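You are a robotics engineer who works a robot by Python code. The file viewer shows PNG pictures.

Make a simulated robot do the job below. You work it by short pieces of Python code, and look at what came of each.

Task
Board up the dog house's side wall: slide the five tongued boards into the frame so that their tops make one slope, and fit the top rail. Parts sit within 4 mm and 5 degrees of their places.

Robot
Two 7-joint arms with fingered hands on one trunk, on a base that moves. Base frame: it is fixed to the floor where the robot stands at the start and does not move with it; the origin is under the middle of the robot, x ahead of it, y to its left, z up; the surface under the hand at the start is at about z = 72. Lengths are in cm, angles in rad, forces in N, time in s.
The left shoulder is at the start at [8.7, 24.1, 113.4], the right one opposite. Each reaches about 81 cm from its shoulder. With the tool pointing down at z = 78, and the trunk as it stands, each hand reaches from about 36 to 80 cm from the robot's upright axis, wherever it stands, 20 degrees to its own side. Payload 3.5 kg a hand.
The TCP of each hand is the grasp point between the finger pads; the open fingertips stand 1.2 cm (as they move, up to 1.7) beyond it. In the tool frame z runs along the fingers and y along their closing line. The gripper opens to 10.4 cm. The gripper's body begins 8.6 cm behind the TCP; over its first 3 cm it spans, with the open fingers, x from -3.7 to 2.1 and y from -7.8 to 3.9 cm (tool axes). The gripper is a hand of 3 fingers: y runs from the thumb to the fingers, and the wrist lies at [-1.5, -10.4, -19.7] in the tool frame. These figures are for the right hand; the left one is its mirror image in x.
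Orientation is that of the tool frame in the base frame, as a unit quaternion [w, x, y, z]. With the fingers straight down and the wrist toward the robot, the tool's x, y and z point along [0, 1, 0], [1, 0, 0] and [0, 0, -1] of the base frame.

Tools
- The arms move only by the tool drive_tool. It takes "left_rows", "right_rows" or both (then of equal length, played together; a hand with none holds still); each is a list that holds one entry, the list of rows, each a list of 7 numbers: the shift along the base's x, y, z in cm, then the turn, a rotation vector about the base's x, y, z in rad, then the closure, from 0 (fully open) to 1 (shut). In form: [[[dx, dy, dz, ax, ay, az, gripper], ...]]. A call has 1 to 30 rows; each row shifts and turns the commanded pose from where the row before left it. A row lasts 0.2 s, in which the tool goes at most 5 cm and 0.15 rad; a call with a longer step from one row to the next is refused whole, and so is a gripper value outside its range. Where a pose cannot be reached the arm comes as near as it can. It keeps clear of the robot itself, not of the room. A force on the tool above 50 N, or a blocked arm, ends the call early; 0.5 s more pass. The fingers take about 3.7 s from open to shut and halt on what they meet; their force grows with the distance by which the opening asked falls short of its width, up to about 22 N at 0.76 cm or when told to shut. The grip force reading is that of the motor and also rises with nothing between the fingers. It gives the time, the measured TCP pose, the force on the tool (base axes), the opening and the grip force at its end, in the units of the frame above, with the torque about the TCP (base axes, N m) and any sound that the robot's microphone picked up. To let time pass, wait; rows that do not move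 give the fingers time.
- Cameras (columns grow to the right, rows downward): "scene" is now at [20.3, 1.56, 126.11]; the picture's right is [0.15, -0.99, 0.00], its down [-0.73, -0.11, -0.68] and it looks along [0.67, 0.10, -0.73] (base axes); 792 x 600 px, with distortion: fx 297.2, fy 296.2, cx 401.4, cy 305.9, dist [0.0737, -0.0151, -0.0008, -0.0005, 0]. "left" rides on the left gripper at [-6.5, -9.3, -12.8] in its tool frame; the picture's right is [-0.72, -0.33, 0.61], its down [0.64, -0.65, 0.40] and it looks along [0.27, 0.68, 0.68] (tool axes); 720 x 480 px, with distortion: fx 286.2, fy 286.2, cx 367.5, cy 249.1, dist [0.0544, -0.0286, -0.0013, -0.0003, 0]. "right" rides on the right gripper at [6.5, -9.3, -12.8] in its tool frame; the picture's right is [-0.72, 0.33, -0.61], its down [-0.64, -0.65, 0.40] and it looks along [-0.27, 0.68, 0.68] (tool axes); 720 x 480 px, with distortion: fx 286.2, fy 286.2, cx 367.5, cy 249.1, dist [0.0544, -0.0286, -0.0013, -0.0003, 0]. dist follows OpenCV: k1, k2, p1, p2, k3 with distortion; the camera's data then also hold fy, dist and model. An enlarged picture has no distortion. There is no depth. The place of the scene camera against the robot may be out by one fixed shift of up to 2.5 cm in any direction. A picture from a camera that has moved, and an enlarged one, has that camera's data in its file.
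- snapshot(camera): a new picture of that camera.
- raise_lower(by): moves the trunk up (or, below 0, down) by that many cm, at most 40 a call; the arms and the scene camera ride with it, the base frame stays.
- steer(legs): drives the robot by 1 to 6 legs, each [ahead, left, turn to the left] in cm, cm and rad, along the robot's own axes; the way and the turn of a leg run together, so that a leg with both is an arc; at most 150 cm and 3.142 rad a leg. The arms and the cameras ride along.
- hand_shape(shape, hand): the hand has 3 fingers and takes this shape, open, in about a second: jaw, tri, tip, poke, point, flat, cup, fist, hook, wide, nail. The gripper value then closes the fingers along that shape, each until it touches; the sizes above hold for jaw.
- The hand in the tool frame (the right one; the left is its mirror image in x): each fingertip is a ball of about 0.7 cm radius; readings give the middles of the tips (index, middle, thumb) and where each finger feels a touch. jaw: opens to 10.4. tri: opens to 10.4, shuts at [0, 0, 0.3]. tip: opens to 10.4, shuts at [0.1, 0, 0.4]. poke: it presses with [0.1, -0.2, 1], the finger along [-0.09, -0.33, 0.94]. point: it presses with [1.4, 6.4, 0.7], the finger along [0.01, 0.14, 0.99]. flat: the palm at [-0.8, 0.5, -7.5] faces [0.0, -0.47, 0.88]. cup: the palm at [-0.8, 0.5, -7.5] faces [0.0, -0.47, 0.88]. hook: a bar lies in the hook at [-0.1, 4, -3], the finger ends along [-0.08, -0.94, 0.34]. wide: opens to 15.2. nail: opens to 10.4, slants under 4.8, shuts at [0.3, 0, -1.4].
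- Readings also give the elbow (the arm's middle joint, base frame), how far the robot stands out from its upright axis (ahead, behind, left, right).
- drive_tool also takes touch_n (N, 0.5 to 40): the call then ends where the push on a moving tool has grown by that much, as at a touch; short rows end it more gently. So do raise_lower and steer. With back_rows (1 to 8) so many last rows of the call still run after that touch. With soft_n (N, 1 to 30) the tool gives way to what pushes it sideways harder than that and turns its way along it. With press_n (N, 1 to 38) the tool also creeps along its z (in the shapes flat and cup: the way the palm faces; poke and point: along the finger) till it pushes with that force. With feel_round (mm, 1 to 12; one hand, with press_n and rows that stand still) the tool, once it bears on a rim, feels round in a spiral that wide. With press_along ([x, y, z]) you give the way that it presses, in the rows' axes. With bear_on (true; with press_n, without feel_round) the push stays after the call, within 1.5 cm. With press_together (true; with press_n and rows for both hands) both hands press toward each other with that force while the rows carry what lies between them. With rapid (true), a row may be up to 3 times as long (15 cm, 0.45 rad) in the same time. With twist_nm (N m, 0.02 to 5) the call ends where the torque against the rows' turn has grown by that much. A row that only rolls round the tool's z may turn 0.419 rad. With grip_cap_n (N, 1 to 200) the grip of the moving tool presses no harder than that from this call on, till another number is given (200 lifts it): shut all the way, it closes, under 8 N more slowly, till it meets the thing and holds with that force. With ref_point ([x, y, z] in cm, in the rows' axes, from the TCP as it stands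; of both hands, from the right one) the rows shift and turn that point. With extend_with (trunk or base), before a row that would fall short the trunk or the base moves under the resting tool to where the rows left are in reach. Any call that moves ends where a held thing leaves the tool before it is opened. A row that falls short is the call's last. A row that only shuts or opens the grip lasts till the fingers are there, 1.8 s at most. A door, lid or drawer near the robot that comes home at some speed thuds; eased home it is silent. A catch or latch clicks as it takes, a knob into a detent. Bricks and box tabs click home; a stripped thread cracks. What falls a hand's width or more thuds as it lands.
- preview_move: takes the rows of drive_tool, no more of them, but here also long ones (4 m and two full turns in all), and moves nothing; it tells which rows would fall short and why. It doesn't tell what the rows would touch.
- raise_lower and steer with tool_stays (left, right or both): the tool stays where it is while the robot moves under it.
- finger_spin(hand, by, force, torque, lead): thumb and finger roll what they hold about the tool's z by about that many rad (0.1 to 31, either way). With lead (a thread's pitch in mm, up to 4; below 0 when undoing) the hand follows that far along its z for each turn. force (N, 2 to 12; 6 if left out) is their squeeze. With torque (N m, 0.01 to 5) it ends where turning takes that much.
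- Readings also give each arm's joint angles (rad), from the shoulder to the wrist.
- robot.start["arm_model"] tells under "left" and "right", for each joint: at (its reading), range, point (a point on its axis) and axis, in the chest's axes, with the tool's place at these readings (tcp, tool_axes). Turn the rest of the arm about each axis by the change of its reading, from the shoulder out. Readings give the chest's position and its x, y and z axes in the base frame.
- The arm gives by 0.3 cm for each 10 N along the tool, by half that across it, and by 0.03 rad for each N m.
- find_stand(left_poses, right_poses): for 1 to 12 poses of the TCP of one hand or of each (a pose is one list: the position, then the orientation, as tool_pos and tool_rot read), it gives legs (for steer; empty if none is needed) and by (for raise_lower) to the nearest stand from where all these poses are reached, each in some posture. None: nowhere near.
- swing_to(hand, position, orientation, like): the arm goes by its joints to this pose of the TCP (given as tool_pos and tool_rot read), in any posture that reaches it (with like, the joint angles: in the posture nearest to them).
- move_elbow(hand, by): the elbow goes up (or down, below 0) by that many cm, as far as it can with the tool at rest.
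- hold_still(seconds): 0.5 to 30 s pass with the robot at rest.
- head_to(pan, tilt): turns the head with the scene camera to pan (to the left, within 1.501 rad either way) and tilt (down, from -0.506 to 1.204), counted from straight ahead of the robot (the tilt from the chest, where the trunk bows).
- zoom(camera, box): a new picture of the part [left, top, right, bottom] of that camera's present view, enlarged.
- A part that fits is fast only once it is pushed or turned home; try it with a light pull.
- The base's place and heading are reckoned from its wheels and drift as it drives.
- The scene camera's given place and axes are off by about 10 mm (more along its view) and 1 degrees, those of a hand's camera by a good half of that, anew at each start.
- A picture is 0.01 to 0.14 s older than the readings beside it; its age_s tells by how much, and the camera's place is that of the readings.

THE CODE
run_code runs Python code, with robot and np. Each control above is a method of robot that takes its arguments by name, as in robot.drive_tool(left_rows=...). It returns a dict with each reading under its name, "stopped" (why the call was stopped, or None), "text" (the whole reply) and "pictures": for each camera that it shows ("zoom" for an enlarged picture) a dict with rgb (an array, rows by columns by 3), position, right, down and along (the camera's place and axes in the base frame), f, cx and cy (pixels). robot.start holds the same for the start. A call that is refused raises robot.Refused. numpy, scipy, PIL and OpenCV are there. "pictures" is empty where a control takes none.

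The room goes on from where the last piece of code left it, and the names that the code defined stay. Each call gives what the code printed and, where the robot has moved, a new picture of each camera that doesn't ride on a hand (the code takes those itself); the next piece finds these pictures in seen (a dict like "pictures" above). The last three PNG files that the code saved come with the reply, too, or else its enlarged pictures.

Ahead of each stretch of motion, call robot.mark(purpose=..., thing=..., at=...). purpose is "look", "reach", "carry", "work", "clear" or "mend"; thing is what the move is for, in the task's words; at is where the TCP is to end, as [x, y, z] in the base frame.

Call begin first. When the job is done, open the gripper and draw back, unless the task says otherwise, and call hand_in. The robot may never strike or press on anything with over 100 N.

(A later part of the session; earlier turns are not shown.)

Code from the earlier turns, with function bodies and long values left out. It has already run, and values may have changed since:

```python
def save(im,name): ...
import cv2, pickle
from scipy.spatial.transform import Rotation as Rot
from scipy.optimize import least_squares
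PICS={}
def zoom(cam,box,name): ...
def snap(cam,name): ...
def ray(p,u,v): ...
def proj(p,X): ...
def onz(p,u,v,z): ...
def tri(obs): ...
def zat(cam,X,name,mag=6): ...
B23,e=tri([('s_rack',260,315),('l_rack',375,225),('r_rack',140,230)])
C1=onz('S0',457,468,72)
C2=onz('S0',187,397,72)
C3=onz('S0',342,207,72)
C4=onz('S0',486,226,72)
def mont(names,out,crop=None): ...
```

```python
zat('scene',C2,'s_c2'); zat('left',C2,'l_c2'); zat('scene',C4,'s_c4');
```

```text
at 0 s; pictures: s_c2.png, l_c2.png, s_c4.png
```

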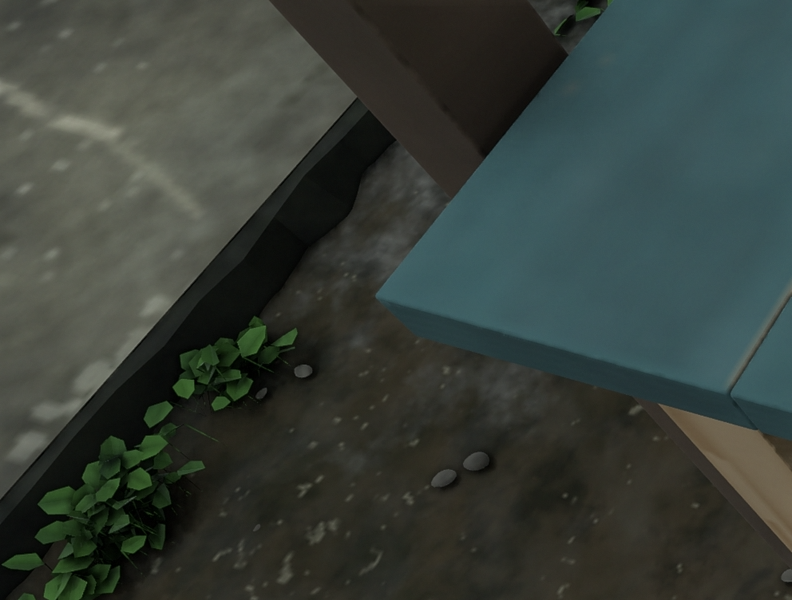

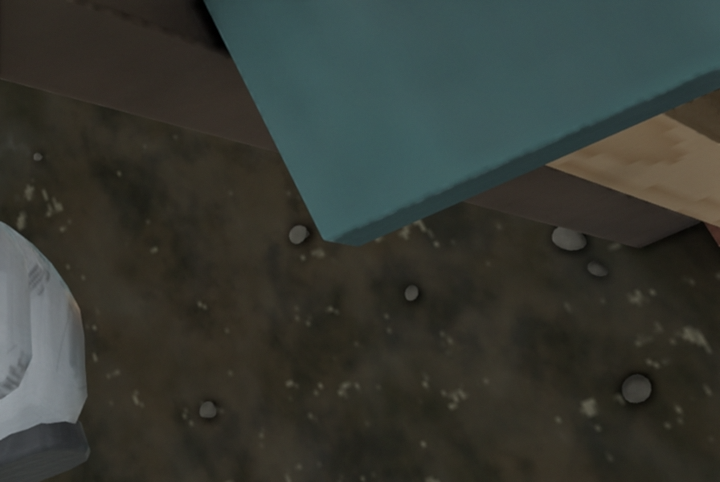

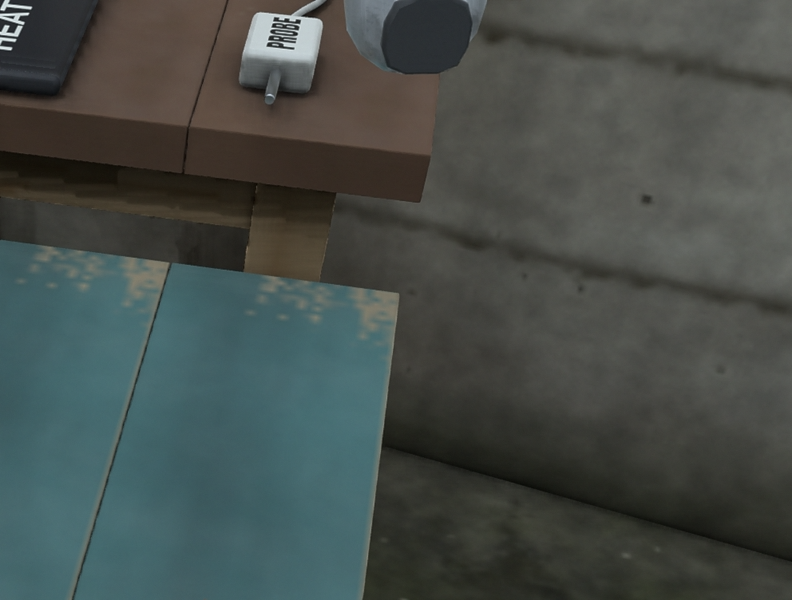

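```python
def q2R(q): return Rot.from_quat([q[1],q[2],q[3],q[0]]).as_matrix()
def R2q(R):
    q=Rot.from_matrix(R).as_quat(); return [q[3],q[0],q[1],q[2]]
st=robot.start
def tips(st,h): return np.array(st[h+'_tool_pos'])+np.array(st[h+'_fingertips'])@q2R(st[h+'_tool_rot']).T
def draw(name,pts=None,segs=None,out=None,col=(255,0,0),rad=3,p=None):
    p=p or PICS[name]; im=np.ascontiguousarray(p['rgb']).copy()
    if pts is not None:
        for u,v in proj(p,pts): cv2.circle(im,(int(round(u*16)),int(round(v*16))),int(rad*16),col,1,cv2.LINE_AA,4)
    if segs is not None:
        for a,b in segs:
            P=np.linspace(a,b,8)
            if ((P-p['position'])@p['along']).min()<1: continue
            q=proj(p,P)
            if np.abs(q).max()>1e5: continue
            cv2.polylines(im,[np.round(q*16).astype(np.int32)],False,col,1,cv2.LINE_AA,4)
    save(im,out or 'o_'+name+'.png'); return im
tr=tips(st,'right'); tl=tips(st,'left')
zoom('right',[250,200,490,470],'r_tips'); zoom('left',[270,190,510,460],'l_tips'); zoom('scene',[430,100,550,200],'s_tips')
draw('r_tips',tr,rad=8);draw('l_tips',tl,rad=8);draw('s_tips',tr,rad=8);
```

```text
at 0 s; pictures: o_r_tips.png, o_l_tips.png, o_s_tips.png
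```

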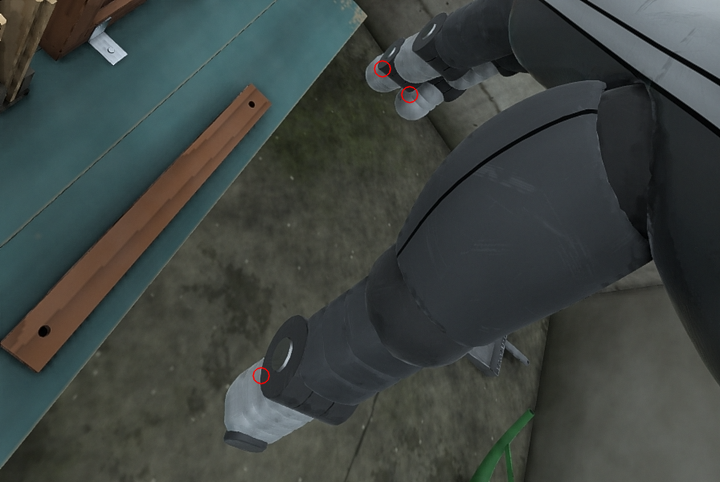

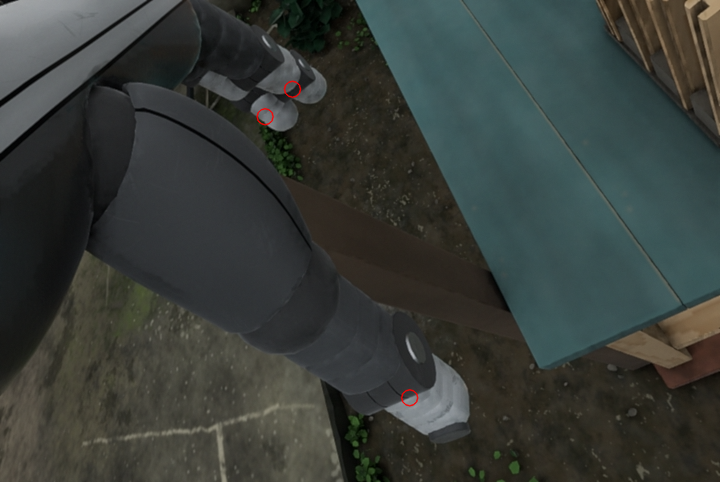

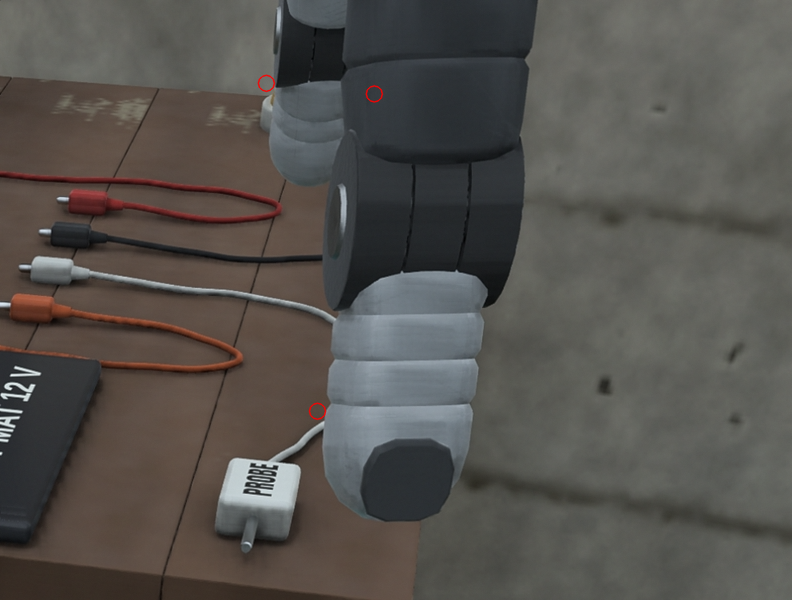

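```python
OBS={
'nd':[('s_np',410,314),('l_np',368,229),('r_np',349,202)],
'n_nr':[('s_np',458,398),('l_np',491,255),('r_np',347,330)],
'n_nl':[('s_np',352,381),('l_np',356,365),('r_np',232,215)],
'n_fl':[('s_np',381,309),('l_np',282,290),('r_np',337,151)],
'n_fr':[('s_np',488,324),('l_np',413,184),('r_np',446,263)],
'n_tl':[('s_np',433,302),('l_np',323,231),('r_np',406,188)],
'n_tr':[('s_np',447,304),('l_np',337,218),('r_np',417,203)],
'fd':[('s_fp',405,317),('l_fp',361,64),('r_fp',366,200)],
'f_nl':[('s_fp',353,385),('l_fp',366,184),('r_fp',275,213)],
'f_nr':[('s_fp',442,394),('l_fp',454,86),('r_fp',350,304)],
'f_fl':[('s_fp',372,338),('l_fp',326,143),('r_fp',329,181)],
'f_fr':[('s_fp',459,346),('l_fp',414,49),('r_fp',402,268)],
'r_fh':[('s_ra',395,303),('l_ra',331,234),('r_ra',353,202)],
'r_fl':[('s_ra',358,261),('l_ra',220,258),('r_ra',352,133)],
'r_fr':[('s_ra',447,275),('l_ra',337,165),('r_ra',420,200)],
'r_nh':[('s_rb',394,307),('r_rb',324,213)],
'r_nl':[('s_rb',316,366),('r_rb',177,255)],
'r_nr':[('s_rb',446,399),('r_rb',306,351)],
'sc_fr':[('s_np',714,355),('l_np',268,233)],
'sc_fl':[('s_np',547,330),('l_np',90,385),('r_np',624,155)],
'b4_tn':[('s_b45',291,278),('l_b45',212,331),('r_b45',98,82)],
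'b4_tf':[('s_b45',298,269),('l_b45',199,320),('r_b45',123,73)],
'b4_gn':[('s_b45',481,349),('l_b45',500,179),('r_b45',329,341)],
'b4_gf':[('s_b45',489,337),('l_b45',479,166),('r_b45',356,326)],
'b5_tn':[('s_b45',570,288),('l_b45',379,101),('r_b45',553,284)],
'b5_tf':[('s_b45',576,278),('l_b45',364,93),('r_b45',570,274)],
'b2_tn':[('s_b23',438,287),('l_b23',706,99),('r_b23',332,365)],
'b2_tf':[('s_b23',445,273),('l_b23',678,84),('r_b23',360,350)],
'b2_gn':[('s_b23',236,287),('l_b23',329,403),('r_b23',57,176)],
'b2_gf':[('s_b23',248,270),('l_b23',299,381),('r_b23',102,159)],
'b3_tn':[('l_b23',124,388),('r_b23',365,129)],
'b3_tf':[('l_b23',108,375),('r_b23',389,119)],
'b3_gn':[('s_b23',538,335),('r_b23',572,333)],
'b3_gf':[('s_b23',548,320),('r_b23',598,318),('l_b23',398,225)],
'b1_tn':[('s_b1',103,64),('l_b1',136,356)],
'b1_tf':[('s_b1',113,49),('l_b1',113,334)],
'b1_gn':[('s_b1',336,151),('l_b1',550,176)],
'b1_gf':[('s_b1',348,131),('l_b1',509,149),('r_b1',40,142)],
'c1':[('s_c1',397,314),('r_c1',327,444)],
'c2':[('s_c2',376,295),('l_c2',324,240)],
'c4':[('s_c4',399,293),('r_c4',379,198),('l_fr',475,41)],
'c3':[('s_np',298,126),('l_fr',127,361),('r_fr',320,20)],
'peb1':[('s_c2',303,371),('l_c2',412,293)],
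'peb2':[('s_c2',444,478),('l_c2',637,388)],
'peb3':[('s_c2',476,461),('l_c2',569,238)],
}
for k,o in OBS.items():
    X,e=tri(o); print(k,X,e)
```

```text
nd [69.813 17.393 91.872] [0.73, 0.26, 0.87]
n_nr [68.362 15.585 89.665] [0.7, 0.26, 0.81]
n_nl [68.771 19.395 89.688] [0.74, 0.26, 0.89]
n_fl [72.011 19.06  90.491] [0.75, 0.27, 0.88]
n_fr [71.639 15.206 90.41 ] [0.7, 0.25, 0.85]
n_tl [72.561 17.312 90.56 ] [0.72, 0.27, 0.86]
n_tr [72.525 16.846 90.527] [0.73, 0.26, 0.84]
fd [101.821  13.862  99.727] [1.04, 0.31, 1.06]
f_nl [100.827  15.948  97.314] [1.07, 0.32, 1.11]
f_nr [100.377  12.04   97.336] [1.08, 0.37, 1.01]
f_fl [103.972  15.595  98.124] [1.06, 0.31, 1.09]
f_fr [103.448  11.695  98.159] [1.03, 0.32, 1.07]
r_fh [79.028 -4.687 74.042] [0.73, 0.42, 0.77]
r_fl [81.757 -3.057 73.902] [0.76, 0.42, 0.78]
r_fr [81.277 -6.941 73.986] [0.75, 0.43, 0.78]
r_nh [46.649 -0.988 72.431] [0.49, 0.49]
r_nl [44.3    1.313 72.574] [0.53, 0.53]
r_nr [43.864 -2.746 72.527] [0.48, 0.48]
sc_fr [97.279  9.42  71.645] [0.57, 0.57]
sc_fl [98.313 18.754 72.058] [1.04, 0.42, 1.12]
b4_tn [56.857 21.898 95.333] [0.68, 0.17, 0.81]
b4_tf [57.308 21.848 95.314] [0.68, 0.18, 0.81]
b4_gn [56.21  16.476 93.944] [0.63, 0.17, 0.75]
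b4_gf [56.8   16.413 93.917] [0.64, 0.19, 0.76]
b5_tn [61.163 15.25  92.41 ] [0.65, 0.23, 0.78]
b5_tf [61.657 15.201 92.39 ] [0.66, 0.23, 0.79]
b2_tn [46.277 16.883 96.798] [0.65, 0.11, 0.72]
b2_tf [46.714 16.846 96.81 ] [0.63, 0.11, 0.71]
b2_gn [46.759 22.319 95.511] [0.68, 0.12, 0.77]
b2_gf [47.379 22.268 95.474] [0.66, 0.12, 0.76]
b3_tn [51.403 22.678 92.332] [0.25, 0.25]
b3_tf [51.868 22.633 92.292] [0.26, 0.26]
b3_gn [51.899 17.529 88.506] [0.61, 0.61]
b3_gf [51.807 16.943 89.765] [0.64, 0.76, 0.17]
b1_tn [42.213 23.204 93.381] [0.01, 0.01]
b1_tf [42.642 23.145 93.415] [0.0, 0.0]
b1_gn [41.499 17.711 92.106] [0.01, 0.01]
b1_gf [41.879 18.05  92.705] [0.63, 0.11, 0.7]
c1 [35.712 -5.013 70.62 ] [0.52, 0.52]
c2 [41.388 46.299 71.253] [0.14, 0.14]
c4 [112.784 -13.51   71.564] [1.16, 0.9, 0.59]
c3 [117.681  37.763  71.986] [1.38, 0.45, 1.47]
peb1 [38.403 44.614 73.957] [0.74, 0.74]
peb2 [36.185 41.819 69.804] [0.38, 0.38]
peb3 [38.367 41.575 68.737] [0.89, 0.89]
at 0 s; pictures: none, as the robot has not moved
```

```python
for k in ('peb1','peb2','peb3'): OBS.pop(k,None)
def corr(p,c):
    # c: 6-vector (shift in cam axes cm, rotvec in cam axes)
    if isinstance(p,str): p=PICS[p]
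    Rc=np.stack([p['right'],p['down'],p['along']],1)
    U,_,Vt=np.linalg.svd(Rc); Rc=U@Vt
    Rn=Rc@Rot.from_rotvec(c[3:6]).as_matrix()
    q=dict(p); q['position']=p['position']+Rc@c[:3]; q['right'],q['down'],q['along']=Rn.T
    return q
P0=dict(fx=70.2,fy=17.3,fyaw=-0.11,pa=3.2,pb=3.9,L=32.1,hn=90.0,s=0.24,ptl=0.7,tt=0.5,dh=1.8,dt=0.2,
        W=5.8,T=1.6,tl=0.7,gw=0.6,gd=0.8,zt=72.,rx=63.,ry=-3.,ryaw=-0.11,rz=74.,rL=38.,rW=4.,rh1=16.5,rh2=16.5,
        tx=76.,ty=16.,tyaw=-0.11,tL=76.,tW=51.)
for i,(x,y,h,yaw) in enumerate([(42,19.8,92.6,1.46),(47,20,96,-1.68),(51.7,19,91,1.46),(56.7,18.5,94.5,1.46),(61.8,18.5,91.6,-1.68)],1):
    P0.update({f'b{i}x':x,f'b{i}y':y,f'b{i}h':h,f'b{i}yaw':yaw})
for c in ('scene','left','right'):
    for j in range(6): P0[f'{c}{j}']=0.
def camc(P,c): return np.array([P[f'{c}{j}'] for j in range(6)])
def mpts(P):
    M={}
    u=np.array([np.cos(P['fyaw']),np.sin(P['fyaw']),0]); v=np.array([-u[1],u[0],0]); Z=np.array([0,0,1.])
    o=np.array([P['fx'],P['fy'],P['hn']]); us=u+P['s']*Z
    f=lambda a,b:o+a*us+b*v
    dd=P['dh']*(np.cos(P['dt'])*Z-np.sin(P['dt'])*u)
    for n,a in (('n',0),('f',P['L'])):
        M[n+'d']=f(a,0)+dd
        for k,(sa,sb) in dict(nr=(-1,-1),nl=(-1,1),fl=(1,1),fr=(1,-1)).items(): M[n+'_'+k]=f(a+sa*P['pa']/2,sb*P['pb']/2)
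    M['n_tl']=f(P['pa']/2+P['ptl'],P['tt']/2);M['n_tr']=f(P['pa']/2+P['ptl'],-P['tt']/2)
    u=np.array([np.cos(P['ryaw']),np.sin(P['ryaw']),0]); v=np.array([-u[1],u[0],0]); o=np.array([P['rx'],P['ry'],P['rz']])
    M['r_fh']=o+P['rh1']*u;M['r_nh']=o-P['rh2']*u
    for k,(sa,sb) in dict(nr=(-1,-1),nl=(-1,1),fl=(1,1),fr=(1,-1)).items(): M['r_'+k]=o+sa*P['rL']/2*u+sb*P['rW']/2*v
    u=np.array([np.cos(P['tyaw']),np.sin(P['tyaw']),0]); v=np.array([-u[1],u[0],0]); o=np.array([P['tx'],P['ty'],P['zt']])
    for k,(sa,sb) in dict(c1=(-1,-1),c2=(-1,1),c3=(1,1),c4=(1,-1)).items(): M[k]=o+sa*P['tL']/2*u+sb*P['tW']/2*v
    for i in range(1,6):
        y=P[f'b{i}yaw'];u=np.array([np.cos(y),np.sin(y),0]); v=np.array([-u[1],u[0],0]); 
        if v[0]<0: v=-v
        us=u+P['s']*Z;o=np.array([P[f'b{i}x'],P[f'b{i}y'],P[f'b{i}h']])
        M[f'b{i}_tn']=o+us*(P['W']/2+P['tl'])-v*P['tt']/2;M[f'b{i}_tf']=o+us*(P['W']/2+P['tl'])+v*P['tt']/2
        M[f'b{i}_gn']=o+us*(-P['W']/2+P['gd'])-v*P['gw']/2;M[f'b{i}_gf']=o+us*(-P['W']/2+P['gd'])+v*P['gw']/2
    return M
PRI={'W':(5.8,0.01),'tl':(0.7,0.01),'T':(1.6,0.01)}
for c,(a,b) in dict(scene=(1.5,0.012),left=(0.4,0.007),right=(0.4,0.007)).items():
    for j in range(6): PRI[f'{c}{j}']=(0,a if j<3 else b)
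def solve(P,free,resf,pri,**kw):
    x0=np.array([P[k] for k in free])
    def F(x):
        Q=dict(P);Q.update(zip(free,x))
        return np.concatenate([resf(Q),[(Q[k]-m)/s for k,(m,s) in pri.items() if k in free]])
    r=least_squares(F,x0,x_scale='jac',**kw)
    Q=dict(P);Q.update(zip(free,r.x))
    try: sd=np.sqrt(np.diag(np.linalg.pinv(r.jac.T@r.jac)))
    except: sd=np.zeros(len(free))
    return Q,dict(zip(free,sd)),r
def respts(Q):
    M=mpts(Q);out=[];cc={}
    for k,o in OBS.items():
        if k not in M: continue
        for n,u,v in o:
            if n not in cc: cc[n]=corr(n,camc(Q,PICS[n]['cam']))
            out+=list((proj(cc[n],M[k])[0]-[u,v])/(3 if k[0]=='c' else 1.2))
    return np.array(out)
P1,sd,r=solve(P0,list(P0),respts,PRI)
print('rms',np.sqrt(np.mean(respts(P1)**2)))
for k in P1: print(k,round(P1[k],4),'+-',round(sd[k],4))
```

```text
rms 0.6190889728081651
fx 69.6698 +- 0.751
fy 17.4879 +- 0.327
fyaw -0.1105 +- 0.0045
pa 3.1868 +- 0.0649
pb 3.8278 +- 0.0752
L 31.4264 +- 0.6169
hn 90.7442 +- 0.7575
s 0.2491 +- 0.002
ptl 0.6605 +- 0.0251
tt 0.4472 +- 0.0123
dh 2.0057 +- 0.0532
dt 0.2508 +- 0.0169
W 5.8 +- 0.01
T 1.6 +- 0.01
tl 0.7 +- 0.01
gw 0.5978 +- 0.0151
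gd 1.0871 +- 0.1048
zt 72.7345 +- 1.1055
rx 62.1644 +- 0.6442
ry -2.3896 +- 0.5218
ryaw -0.1123 +- 0.0045
rz 75.0036 +- 1.055
rL 37.4436 +- 0.7376
rW 3.897 +- 0.0793
rh1 16.3297 +- 0.3231
rh2 16.2801 +- 0.3221
tx 76.3905 +- 0.911
ty 16.7216 +- 0.3565
tyaw -0.1108 +- 0.0045
tL 76.4208 +- 1.5256
tW 51.1387 +- 1.001
b1x 41.6587 +- 0.327
b1y 20.0575 +- 0.3001
b1h 93.5476 +- 0.6904
b1yaw 1.4598 +- 0.0052
b2x 46.6915 +- 0.3717
b2y 20.6183 +- 0.2908
b2h 96.3374 +- 0.6412
b2yaw -1.6796 +- 0.005
b3x 51.4659 +- 0.4511
b3y 18.9649 +- 0.3036
b3h 90.7551 +- 0.7406
b3yaw 1.463 +- 0.0056
b4x 56.3739 +- 0.5248
b4y 18.4203 +- 0.3064
b4h 94.9347 +- 0.6659
b4yaw 1.461 +- 0.0056
b5x 61.3179 +- 0.6193
b5y 19.0015 +- 0.3165
b5h 92.1427 +- 0.7158
b5yaw -1.6611 +- 0.0464
scene0 -0.9359 +- 0.3992
scene1 0.2455 +- 0.3782
scene2 -0.4322 +- 0.3524
scene3 0.0162 +- 0.0019
scene4 0.0032 +- 0.0034
scene5 0.0005 +- 0.0035
left0 -0.2237 +- 0.3158
left1 -0.0672 +- 0.3622
left2 -0.3117 +- 0.2917
left3 -0.0019 +- 0.003
left4 -0.004 +- 0.0028
left5 0.0048 +- 0.0033
right0 -0.1234 +- 0.3645
right1 0.1259 +- 0.2967
right2 0.3831 +- 0.2927
right3 -0.0048 +- 0.0031
right4 -0.0002 +- 0.0028
right5 -0.0057 +- 0.0034
at 0 s; pictures: none, as the robot has not moved
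```

```python
def gam(name,g=0.6,crop=None,scale=1,out=None):
    im=PICS[name]['rgb'].astype(float)/255
    if crop: im=im[crop[1]:crop[3],crop[0]:crop[2]]
    im=(im/ max(1e-3,np.percentile(im,99.7))).clip(0,1)**g*255
    if scale!=1: im=cv2.resize(im,None,fx=scale,fy=scale,interpolation=cv2.INTER_CUBIC).clip(0,255)
    save(im,out or name+'.png')
zat('right',[49,17,75],'r_foot');gam('r_foot')
zat('left',[49,23,75],'l_foot');gam('l_foot')
zat('right',[96,14.5,77],'r_ch');gam('r_ch')
```

```text
at 0 s; pictures: r_foot.png, l_foot.png, r_ch.png
```

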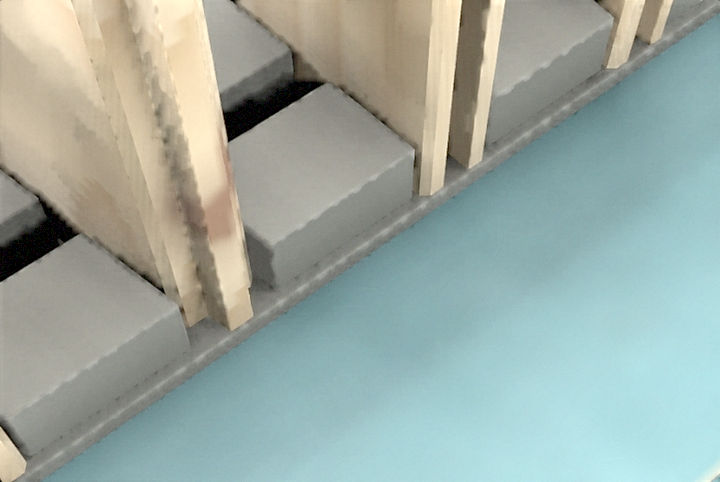

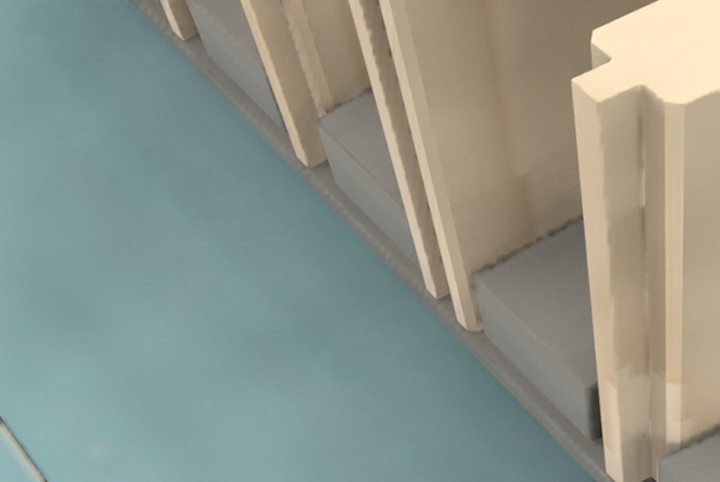

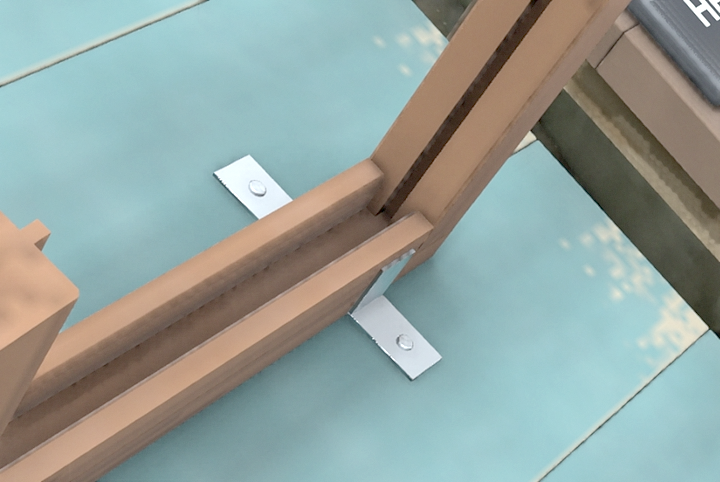

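```python
src = r'''
import numpy as np, cv2
from scipy.spatial.transform import Rotation as Rot
from scipy.ndimage import map_coordinates, gaussian_filter
def Rz(a): c,s=np.cos(a),np.sin(a); return np.array([[c,-s,0],[s,c,0],[0,0,1.]])
def Rx(a): c,s=np.cos(a),np.sin(a); return np.array([[1.,0,0],[0,c,-s],[0,s,c]])
def Ry(a): c,s=np.cos(a),np.sin(a); return np.array([[c,0,s],[0,1.,0],[-s,0,c]])
def rv2R(r): return cv2.Rodrigues(np.asarray(r,float))[0]
def R2rv(R): return Rot.from_matrix(R).as_rotvec()
def H(R,t):
    T=np.eye(4);T[:3,:3]=R;T[:3,3]=t;return T
def inv(T): return H(T[:3,:3].T,-T[:3,:3].T@T[:3,3])
def ap(T,X): return np.asarray(X,float)@T[:3,:3].T+T[:3,3]
SUF=('x','y','z','yaw','rx','ry')
def pose(P,k): return H(Rz(P[k+'.yaw'])@Rx(P[k+'.rx'])@Ry(P[k+'.ry']),[P[k+'.x'],P[k+'.y'],P[k+'.z']])
def T2v(T):
    e=Rot.from_matrix(T[:3,:3]).as_euler('ZXY'); return np.array([*T[:3,3],*e])
def setpose(P,k,T):
    for s,v in zip(SUF,T2v(T)): P[k+'.'+s]=float(v)
def pk(k,s=SUF): return [k+'.'+a for a in s]
def vprism(poly,z0,h,s):
    poly=np.array(poly,float);n=len(poly)
    return np.vstack([np.c_[poly,np.full(n,z0)],np.c_[poly,h+s*poly[:,0]]])
def box(x0,x1,y0,y1,z0,z1): return vprism([(x0,y0),(x1,y0),(x1,y1),(x0,y1)],z0,z1,0)
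RANK={'b3':0,'b5':1,'b1':2,'b4':3,'b2':4}
def bheight(P,o): return P['H0']+RANK[o]*P['dH']
def shape(P,o):
    if o[0]=='b':
        W,T,c,tt,tl,gw,gd=P['W']/2,P['T']/2,P['ch'],P['tt']/2,P['tl'],P['gw']/2,P['gd']
        poly=[(-W+c,-T),(W-c,-T),(W,-T+c),(W,-tt),(W+tl,-tt),(W+tl,tt),(W,tt),(W,T-c),(W-c,T),(-W+c,T),(-W,T-c),(-W,gw),(-W+gd,gw),(-W+gd,-gw),(-W,-gw),(-W,-T+c)]
        return [vprism(poly,0,bheight(P,o),P['s'])]
    if o=='frame':
        a,b,tt,tl,L,s,gw,gd=P['pa']/2,P['pb']/2,P['ptt']/2,P['ptl'],P['L'],P['s'],P['pgw']/2,P['pgd']
        out=[vprism([(-a,-b),(a,-b),(a,-tt),(a+tl,-tt),(a+tl,tt),(a,tt),(a,b),(-a,b)],0,P['hn'],s),
             vprism([(L-a,-b),(L+a,-b),(L+a,b),(L-a,b),(L-a,gw),(L-a+gd,gw),(L-a+gd,-gw),(L-a,-gw)],0,P['hn'],s)]
        w,cw,hf,hc,cc,cv=P['sb']/2,P['cw']/2,P['hf'],P['hc'],P['cc'],P['cv']
        sec=np.array([(-w,0),(w,0),(w,hc),(cw+cc,hc),(cw,hc-cv),(cw,hf),(-cw,hf),(-cw,hc-cv),(-cw-cc,hc),(-w,hc)]);n=len(sec)
        out.append(np.vstack([np.c_[np.full(n,a),sec],np.c_[np.full(n,L-a),sec]]))
        return out
    if o=='rail':
        # origin: middle of the top face
        l,w,t,cl,h,cw=P['rL']/2,P['rW']/2,P['rt'],P['rcl']/2,P['rH'],P['rcw']/2
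        return [box(-l,l,-w,w,-t,0),box(-P['rcl2'],P['rcl'],-w,-cw,-h,-t),box(-P['rcl2'],P['rcl'],cw,w,-h,-t)]
    if o=='table':
        return [box(-P['tL']/2,P['tL']/2,-P['tW']/2,P['tW']/2,-P['tT'],0)]
def named(P,o,k):
    if o=='frame':
        dd=P['dh']*np.array([-P['s'],0,1])/np.hypot(1,P['s'])
        if k=='nd': return np.array([P['dx'],0,P['hn']+P['s']*P['dx']])+dd
        if k=='fd': return np.array([P['L']+P['dx2'],0,P['hn']+P['s']*(P['L']+P['dx2'])])+dd
    if o=='rail':
        if k=='fh': return np.array([P['rh1'],0,0])
        if k=='nh': return np.array([-P['rh2'],0,0])
    if isinstance(k,tuple): return shape(P,o)[k[0]][k[1]]
def edges_of(prs):
    E=[];off=0
    for pr in prs:
        n=len(pr)//2
        for i in range(n):
            j=(i+1)%n
            E+=[(off+i,off+j),(off+n+i,off+n+j),(off+i,off+n+i)]
        off+=2*n
    return np.array(E)
def earclip(V):
    c=V.mean(0);_,_,Vt=np.linalg.svd(V-c);p=(V-c)@Vt[:2].T
    cr=lambda a,b:a[0]*b[1]-a[1]*b[0]
    A=sum(cr(p[i],p[(i+1)%len(p)]) for i in range(len(p)))
    idx=list(range(len(p)))
    if A<0: idx=idx[::-1]
    out=[]
    while len(idx)>3:
        for k in range(len(idx)):
            a,b,c=idx[k-1],idx[k],idx[(k+1)%len(idx)]
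            if cr(p[b]-p[a],p[c]-p[b])<=1e-9: continue
            if any(cr(p[b]-p[a],p[m]-p[a])>-1e-9 and cr(p[c]-p[b],p[m]-p[b])>-1e-9 and cr(p[a]-p[c],p[m]-p[c])>-1e-9 for m in idx if m not in (a,b,c)): continue
            out.append((a,b,c));idx.pop(k);break
        else: idx.pop(0)
    out.append(tuple(idx));return out
_TC={}
def tris_of(o,prs):
    key='b' if o[0]=='b' else o
    if key not in _TC:
        T=[];off=0
        for pr in prs:
            n=len(pr)//2
            for i in range(n):
                j=(i+1)%n;T+=[(off+i,off+j,off+n+j),(off+i,off+n+j,off+n+i)]
            for t in earclip(pr[:n]): T+=[tuple(off+a for a in t),tuple(off+n+a for a in t)]
            off+=2*n
        _TC[key]=np.array(T)
    return _TC[key]
def visible(C,X,TR,eps=0.04):
    D=X-C;dist=np.linalg.norm(D,axis=1);D=D/dist[:,None]
    e1=TR[:,1]-TR[:,0];e2=TR[:,2]-TR[:,0];s=C-TR[:,0]
    n=np.cross(e2,e1);q=np.cross(s,e1);m=np.cross(e2,s)
    a=D@n.T;a[np.abs(a)<1e-12]=1e-12
    u=(D@m.T)/a;v=(D@q.T)/a;t=(e2*q).sum(1)[None]/a
    hit=(u>=0)&(v>=0)&(u+v<=1)&(t>0)&(t<dist[:,None]-eps)
    return ~hit.any(1)
'''
open('geo.py','w').write(src); exec(src)

# parameters
P=dict(pa=P1['pa'],pb=P1['pb'],L=P1['L'],hn=P1['hn']-P1['zt'],s=0.2493,ptl=0.66,ptt=0.45,pgw=0.6,pgd=0.8,sb=3.8,cw=1.75,hf=2.5,hc=4.0,cc=0.2,cv=0.3,dh=2.0,dx=0.,dx2=0.,
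       W=5.6,T=1.55,ch=0.18,tt=0.45,tl=0.66,gw=0.6,gd=0.8,H0=17.5,dH=1.395,
       rL=P1['rL'],rW=P1['rW'],rt=1.2,rcl=14.,rcl2=14.,rH=2.27,rcw=1.9,rh1=16.3,rh2=16.3,tL=P1['tL'],tW=P1['tW'],tT=3.)
for c in ('scene','left','right'):
    for j in range(6): P[f'{c}{j}']=P1[f'{c}{j}']
for j in range(3): P[f'sshift{j}']=0.
setpose(P,'F0',H(Rz(P1['fyaw']),[P1['fx'],P1['fy'],P1['zt']]))
F0=pose(P,'F0')
setpose(P,'id',np.eye(4))
for i in range(1,6):
    setpose(P,f'b{i}r',inv(F0)@H(Rz(P1[f'b{i}yaw']),[P1[f'b{i}x'],P1[f'b{i}y'],P1['zt']+0.5])@H(np.eye(3),[0.15,0,0]))
setpose(P,'railr',inv(F0)@H(Rz(P1['ryaw']),[P1['rx'],P1['ry'],P1['rz']]))
setpose(P,'tab',inv(F0)@H(Rz(P1['tyaw']),[P1['tx'],P1['ty'],P1['zt']]))
# state: which frame pose key (stand), and where each object is: ('F',key) in the frame's axes, or (hand,key)
STATE={'F':'F0','obj':{'frame':('F','id'),'table':('F','tab'),'rail':('F','railr'),**{f'b{i}':('F',f'b{i}r') for i in range(1,6)}}}
import copy
def toolT(st,h): return H(q2R(st[h+'_tool_rot']),st[h+'_tool_pos'])
SHOTS={'s0':dict(state=copy.deepcopy(STATE),st={k:v for k,v in robot.start.items() if k!='pictures'})}
for p in PICS.values(): p['shot']='s0'
def dT(P,shot,h):
    # small correction of the read hand pose, about the TCP
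    k=f'{shot}.{h}'
    if k+'0' not in P: return np.eye(4)
    c=np.array([P[f'{k}{j}'] for j in range(6)]); 
    t=np.array(SHOTS[shot]['st'][h+'_tool_pos']) if h!='scene' else np.array(SHOTS[shot]['st']['chest position'])
    R=rv2R(c[3:]); return H(R,t+c[:3]-R@t)
def objT(P,shot,o):
    S=SHOTS[shot]; par,k=S['state']['obj'][o]
    if par=='F': return pose(P,S['state']['F'])@pose(P,k)
    if par+'T' not in S: S[par+'T']=toolT(S['st'],par)
    return dT(P,shot,par)@S[par+'T']@pose(P,k)
def cam(P,n):
    p=PICS[n]
    if 'Rc' not in p:
        U,_,Vt=np.linalg.svd(np.stack([p['right'],p['down'],p['along']],1)); p['Rc']=U@Vt
    c=camc(P,p['cam']); T=dT(P,p['shot'],p['cam'])@H(p['Rc'],p['position'])@H(rv2R(c[3:]),c[:3])
    q={k:p[k] for k in ('f','cx','cy','fy','dist','rgb') if k in p}
    q['position']=T[:3,3]; q['right'],q['down'],q['along']=T[:3,:3].T
    if p['cam']=='scene': q['position']=q['position']+Rz(SHOTS[p['shot']]['st']['robot x, y, heading'][2])@np.array([P[f'sshift{j}'] for j in range(3)])
    return q
def worldV(P,shot,o): return ap(objT(P,shot,o),np.vstack(shape(P,o)))
def samples(P,n,objs=None,step=7):
    p=PICS[n];c=cam(P,n);shot=p['shot'];Hh,Ww=p['rgb'].shape[:2]
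    allo=list(SHOTS[shot]['state']['obj']);V={o:worldV(P,shot,o) for o in allo}
    TR=np.concatenate([V[o][tris_of(o,shape(P,o))] for o in allo]);out={}
    for o in (objs or allo):
        E=edges_of(shape(P,o));I=[];J=[];Tt=[]
        for i,j in E:
            a,b=V[o][i],V[o][j];d=min(np.linalg.norm(a-c['position']),np.linalg.norm(b-c['position']))
            ra=(a-c['position']);rb=(b-c['position'])
            ang=np.arccos(np.clip(ra@rb/np.linalg.norm(ra)/np.linalg.norm(rb),-1,1))
            m=int(min(400,ang*c['f']/step+0.3))
            if m<1: continue
            t=(np.arange(m)+0.5)/m;I+=[i]*m;J+=[j]*m;Tt+=list(t)
        I=np.array(I,int);J=np.array(J,int);Tt=np.array(Tt)
        if len(I)==0: continue
        X=V[o][I]*(1-Tt[:,None])+V[o][J]*Tt[:,None]
        D=X-c['position'];ok=D@c['along']>0.5*np.linalg.norm(D,axis=1)
        uv=proj(c,X);ok&=(uv[:,0]>4)&(uv[:,0]<Ww-5)&(uv[:,1]>4)&(uv[:,1]<Hh-5)
        I,J,Tt,X,uv=I[ok],J[ok],Tt[ok],X[ok],uv[ok]
        if len(I)==0: continue
        ok=visible(c['position'],X,TR);I,J,Tt,X,uv=I[ok],J[ok],Tt[ok],X[ok],uv[ok]
        if len(I)==0: continue
        d=proj(c,X+1e-4*(V[o][J]-V[o][I]))-uv;d/=np.linalg.norm(d,axis=1)[:,None]
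        out[o]=dict(I=I,J=J,t=Tt,uv=uv,nrm=np.c_[-d[:,1],d[:,0]],X=X)
    return out
def over(P,n,objs=None,g=0.8,M=None,out=None,scale=1):
    im=PICS[n]['rgb'].astype(float)/255; im=np.ascontiguousarray((im**g*255).astype(np.uint8))
    if scale!=1: im=cv2.resize(im,None,fx=scale,fy=scale,interpolation=cv2.INTER_CUBIC)
    f=lambda u:(int(round(((u[0]+.5)*scale-.5)*16)),int(round(((u[1]+.5)*scale-.5)*16)))
    for o,s in samples(P,n,objs,step=6).items():
        for u in s['uv']: cv2.circle(im,f(u),10,(0,255,0) if o[0]!='b' else (255,0,0),-1,cv2.LINE_AA,4)
    if M is not None:
        for m in M:
            if m['n']==n:
                for u in m['m']: cv2.circle(im,f(u),10,(0,0,255),-1,cv2.LINE_AA,4)
    save(im,out or 'o_'+n+'.png')
over(P,'r_ch');over(P,'r_rack');over(P,'s_fr1')
```

```text
at 0 s; pictures: o_r_ch.png, o_r_rack.png, o_s_fr1.png
```

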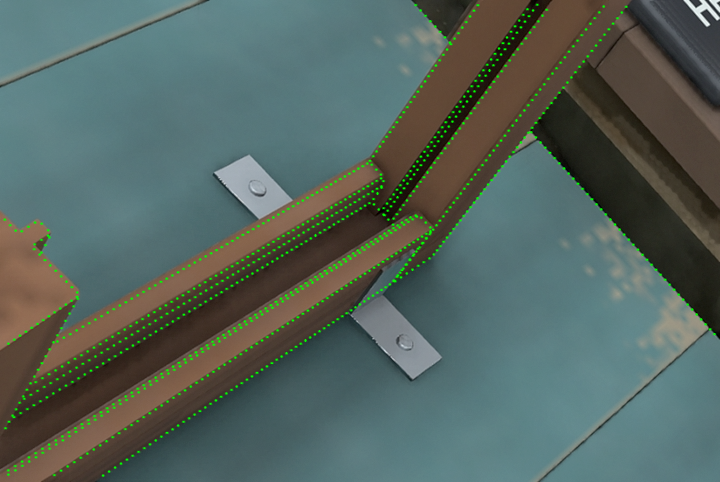

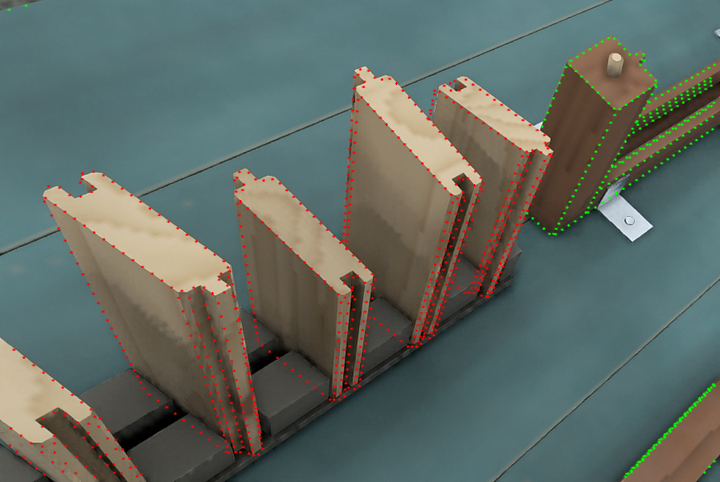

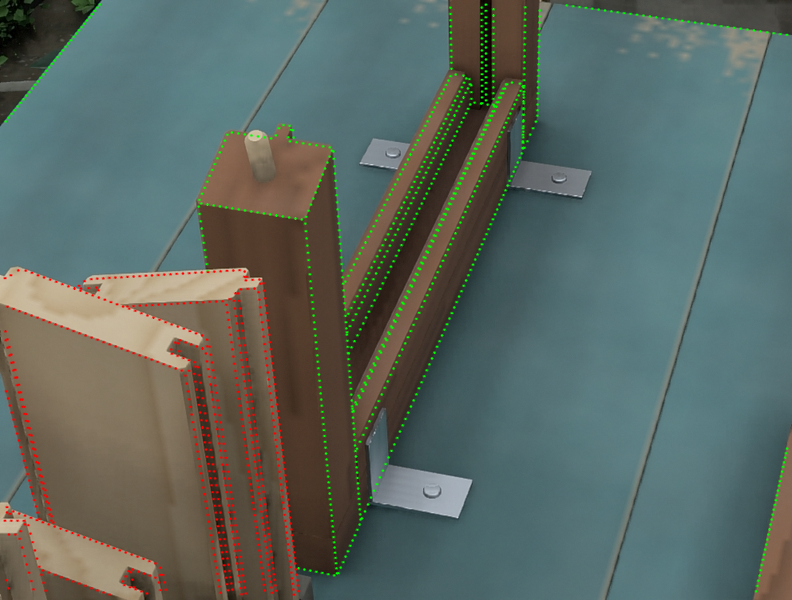

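```python
import time
def measure(P,n,objs=None,rng=5,thr=2.5,step=8,filt=None):
    p=PICS[n]
    if 'sm' not in p:
        im=np.sqrt(p['rgb'].astype(np.float32)/255)*255
        p['sm']=cv2.GaussianBlur(im,(0,0),0.9)
    sm=p['sm'];out=[]
    SS=samples(P,n,objs,step)
    dense=samples(P,n,None,2.5)
    if not dense: return out
    from scipy.spatial import cKDTree
    DU=np.vstack([s['uv'] for s in dense.values()]);DN=np.vstack([s['nrm'] for s in dense.values()])
    oid={o:i for i,o in enumerate(dense)}
    DI=np.concatenate([oid[o]*100000+s['I']*300+s['J'] for o,s in dense.items()]);tree=cKDTree(DU)
    for o,s in SS.items():
        if o not in oid: continue
        off=np.arange(-rng-1,rng+1.01,0.5);tan=np.c_[s['nrm'][:,1],-s['nrm'][:,0]]
        prof=0
        for tt in (-2,0,2):
            pts=s['uv'][:,None,:]+off[None,:,None]*s['nrm'][:,None,:]+tt*tan[:,None,:]
            prof=prof+np.stack([map_coordinates(sm[:,:,c],[pts[...,1],pts[...,0]],order=1,mode='nearest') for c in range(3)],-1)/3
        g=np.linalg.norm(prof[:,2:]-prof[:,:-2],axis=2);of=off[1:-1]
        k=g.argmax(1);gm=g.max(1);ok=(k>0)&(k<len(of)-1)&(gm>thr)
        k=k.clip(1,len(of)-2);r=np.arange(len(k))
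        a,b,c=g[r,k-1],g[r,k],g[r,k+1];d=of[k]+0.5*0.5*(a-c)/np.minimum(a-2*b+c,-1e-9)
        m=s['uv']+d[:,None]*s['nrm']
        # one side must have a wood colour (or be the table)
        if o!='table':
            red=(prof[:,:,0]-prof[:,:,2])/np.maximum(prof.mean(2),1)
            kk=k+1; lo=(kk-5).clip(0,len(off)-1); hi=(kk+5).clip(0,len(off)-1)
            ok&=np.maximum(red[r,lo],red[r,hi])>0.08
        # the found edge must be nearer to this model edge than to any other
        dd,ii=tree.query(m,k=6)
        ii=ii.clip(0,len(DU)-1)
        perp=np.abs(((m[:,None,:]-DU[ii])*DN[ii]).sum(2));oth=DI[ii]!=(oid[o]*100000+s['I']*300+s['J'])[:,None]
        ok&=~((oth&(dd<np.abs(d)[:,None]+2.5)&(perp<np.abs(d)[:,None]+0.7)).any(1))
        if filt is not None: ok&=filt(n,o,s)
        if ok.sum(): out.append(dict(n=n,o=o,I=s['I'][ok],J=s['J'][ok],t=s['t'][ok],m=m[ok],nrm=s['nrm'][ok],w=np.minimum(gm[ok]/10,1)))
    return out
PTS=[]  # (picture, object, name, u, v)
def resid(P,M,pts=(),raw=False):
    cc={};VV={};SH={};out=[]
    for m in M:
        n,o=m['n'],m['o'];sh=PICS[n]['shot']
        if n not in cc: cc[n]=cam(P,n)
        if o not in SH: SH[o]=np.vstack(shape(P,o))
        if (sh,o) not in VV: VV[sh,o]=ap(objT(P,sh,o),SH[o])
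        V=VV[sh,o];X=V[m['I']]*(1-m['t'][:,None])+V[m['J']]*m['t'][:,None]
        r=((proj(cc[n],X)-m['m'])*m['nrm']).sum(1)
        out.append(r if raw else r*m['w'])
    for n,o,k,u,v in pts:
        if n not in cc: cc[n]=cam(P,n)
        out.append((proj(cc[n],ap(objT(P,PICS[n]['shot'],o),named(P,o,k)))[0]-[u,v])*2)
    return np.concatenate(out)
def gn(P,free,M,pts,pri,it=3,sig=3.0,c=0.8):
    P=dict(P);free=list(dict.fromkeys(free))
    pm=np.array([pri.get(k,(P[k],30.))[0] for k in free]);ps=np.array([pri.get(k,(P[k],30.))[1] for k in free])
    r0=resid(P,M,pts);J=np.zeros((len(r0),len(free)))
    for j,k in enumerate(free):
        Q=dict(P);Q[k]+=1e-5;J[:,j]=(resid(Q,M,pts)-r0)/1e-5
    for _ in range(it*4):
        r=resid(P,M,pts);w=1/(1+(r/c)**2)/sig**2
        if len(pts): w[-2*len(pts):]=1/(1+(r[-2*len(pts):]/6)**2)/sig**2
        x=np.array([P[k] for k in free])
        A=J.T@(J*w[:,None])+np.diag(1/ps**2);b=-J.T@(w*r)-(x-pm)/ps**2
        x=x+np.linalg.solve(A,b);P.update(zip(free,map(float,x)))
    return P,dict(zip(free,np.sqrt(np.diag(np.linalg.inv(A)))))
def fit(P,names,free,pri,objs=None,rngs=(6,4,3),pts=(),filt=None,step=8,verbose=True):
    for rng in rngs:
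        M=sum([measure(P,n,objs,rng,filt=filt,step=step) for n in names],[])
        P,sd=gn(P,free,M,pts,pri,c=max(0.7,rng/4))
        r=resid(P,M,raw=True)
        if verbose: print('rng',rng,'n',len(r),'med',round(float(np.median(np.abs(r))),3))
    return P,sd,M
def show(P,sd,keys): print(', '.join(f"{k}={P[k]:.3f}±{sd.get(k,0):.3f}" for k in keys))
for k,o in OBS.items():
    if k in ('nd','fd'): PTS+=[(n,'frame',k,u,v) for n,u,v in o]
    if k in ('r_fh','r_nh'): PTS+=[(n,'rail',k[2:],u,v) for n,u,v in o]
PRI={}
for c,(a,b) in dict(scene=(1.0,0.012),left=(0.4,0.007),right=(0.4,0.007)).items():
    for j in range(6): PRI[f'{c}{j}']=(0,a if j<3 else b)
for j in range(3): PRI[f'sshift{j}']=(0,1.0)
PRI['F0.z']=(72.3,0.6)
DIMS='pa pb L hn s ptl ptt pgw pgd sb cw hf hc cc cv dh dx dx2 W T ch tt tl gw gd H0 dH rL rW rt rcl rH rh1 rh2 tL tW tT'.split()
for k in 'ptl ptt pgw pgd cw cc cv ch tt tl gw gd'.split(): PRI[k]=(P[k],0.15)
CAMK=[f'{c}{j}' for c in ('scene','left','right') for j in range(6)]+[f'sshift{j}' for j in range(3)]
N0='s_np l_np r_np s_fp l_fp r_fp s_ra l_ra r_ra s_rb r_rb l_rail s_b45 l_b45 r_b45 s_b23 l_b23 r_b23 s_b1 l_b1 r_b1 s_c1 r_c1 r_c4 s_c2 l_c2 s_c4 r_foot l_foot r_ch s_fr1 l_fr r_fr l_rack r_rack'.split()
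def f_rack(n,o,s):
    if o[0]=='b' and SHOTS[PICS[n]['shot']]['state']['obj'][o][1].endswith('r'):
        return ~(((s['I']==0)&(s['J']==1))|((s['I']==8)&(s['J']==9)))
    return np.ones(len(s['I']),bool)
free=DIMS+CAMK+pk('F0',SUF[:4])+pk('tab',('x','y','yaw'))+pk('railr',SUF[:4])+sum([pk(f'b{i}r',SUF[:4]) for i in range(1,6)],[])
t=time.time()
P,sd,M=fit(P,N0,free,PRI,pts=PTS,filt=f_rack,rngs=(7,5,3))
print(time.time()-t)
show(P,sd,DIMS);show(P,sd,CAMK)
for k in ['F0','tab','railr']+[f'b{i}r' for i in range(1,6)]: show(P,sd,pk(k))
over(P,'r_ch');over(P,'r_foot');over(P,'l_np')
```

```text
rng 7 n 11625 med 0.264
rng 5 n 12380 med 0.285
rng 3 n 12958 med 0.244
6.232985496520996
pa=3.329±0.037, pb=3.919±0.040, L=31.494±0.316, hn=18.147±0.183, s=0.251±0.001, ptl=0.609±0.030, ptt=0.477±0.029, pgw=0.613±0.014, pgd=0.710±0.073, sb=3.947±0.041, cw=1.707±0.033, hf=2.279±0.061, hc=4.383±0.050, cc=0.187±0.017, cv=0.243±0.051, dh=1.888±0.054, dx=0.006±0.039, dx2=0.304±0.085, W=5.581±0.057, T=1.586±0.016, ch=0.149±0.004, tt=0.489±0.008, tl=0.582±0.007, gw=0.619±0.010, gd=0.718±0.013, H0=16.924±0.187, dH=1.412±0.035, rL=37.760±0.378, rW=3.956±0.040, rt=1.253±0.036, rcl=14.000±30.000, rH=2.254±0.032, rh1=16.418±0.170, rh2=16.406±0.167, tL=77.055±0.770, tW=51.556±0.515, tT=2.589±0.046
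scene0=-0.404±0.725, scene1=0.174±0.721, scene2=-0.237±0.725, scene3=0.017±0.000, scene4=0.003±0.003, scene5=0.000±0.003, left0=-0.257±0.302, left1=0.026±0.288, left2=-0.263±0.272, left3=-0.001±0.003, left4=-0.004±0.002, left5=0.005±0.003, right0=-0.031±0.325, right1=0.157±0.278, right2=0.410±0.269, right3=-0.004±0.003, right4=0.000±0.002, right5=-0.006±0.003, sshift0=-0.344±0.725, sshift1=0.359±0.726, sshift2=0.055±0.720
F0.x=69.964±0.453, F0.y=17.499±0.320, F0.z=72.359±0.518, F0.yaw=-0.110±0.004, F0.rx=0.000±0.000, F0.ry=0.000±0.000
tab.x=6.806±0.072, tab.y=-0.011±0.010, tab.z=0.000±0.000, tab.yaw=0.000±0.000, tab.rx=0.000±0.000, tab.ry=0.000±0.000
railr.x=-5.310±0.057, railr.y=-20.752±0.207, railr.z=2.310±0.032, railr.yaw=-0.002±0.000, railr.rx=0.000±0.000, railr.ry=0.000±0.000
b1r.x=-28.342±0.284, b1r.y=-0.304±0.012, b1r.z=1.266±0.060, b1r.yaw=1.572±0.001, b1r.rx=0.000±0.000, b1r.ry=0.000±0.000
b2r.x=-23.366±0.234, b2r.y=0.311±0.011, b2r.z=1.222±0.090, b2r.yaw=-1.571±0.001, b2r.rx=0.000±0.000, b2r.ry=0.000±0.000
b3r.x=-18.416±0.185, b3r.y=-0.303±0.011, b3r.z=1.290±0.084, b3r.yaw=1.569±0.002, b3r.rx=0.000±0.000, b3r.ry=0.000±0.000
b4r.x=-13.432±0.135, b4r.y=-0.307±0.010, b4r.z=1.240±0.069, b4r.yaw=1.571±0.002, b4r.rx=0.000±0.000, b4r.ry=0.000±0.000
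b5r.x=-8.459±0.086, b5r.y=0.308±0.010, b5r.z=1.243±0.065, b5r.yaw=-1.571±0.003, b5r.rx=0.000±0.000, b5r.ry=0.000±0.000
at 0 s; pictures: o_r_ch.png, o_r_foot.png, o_l_np.png
```

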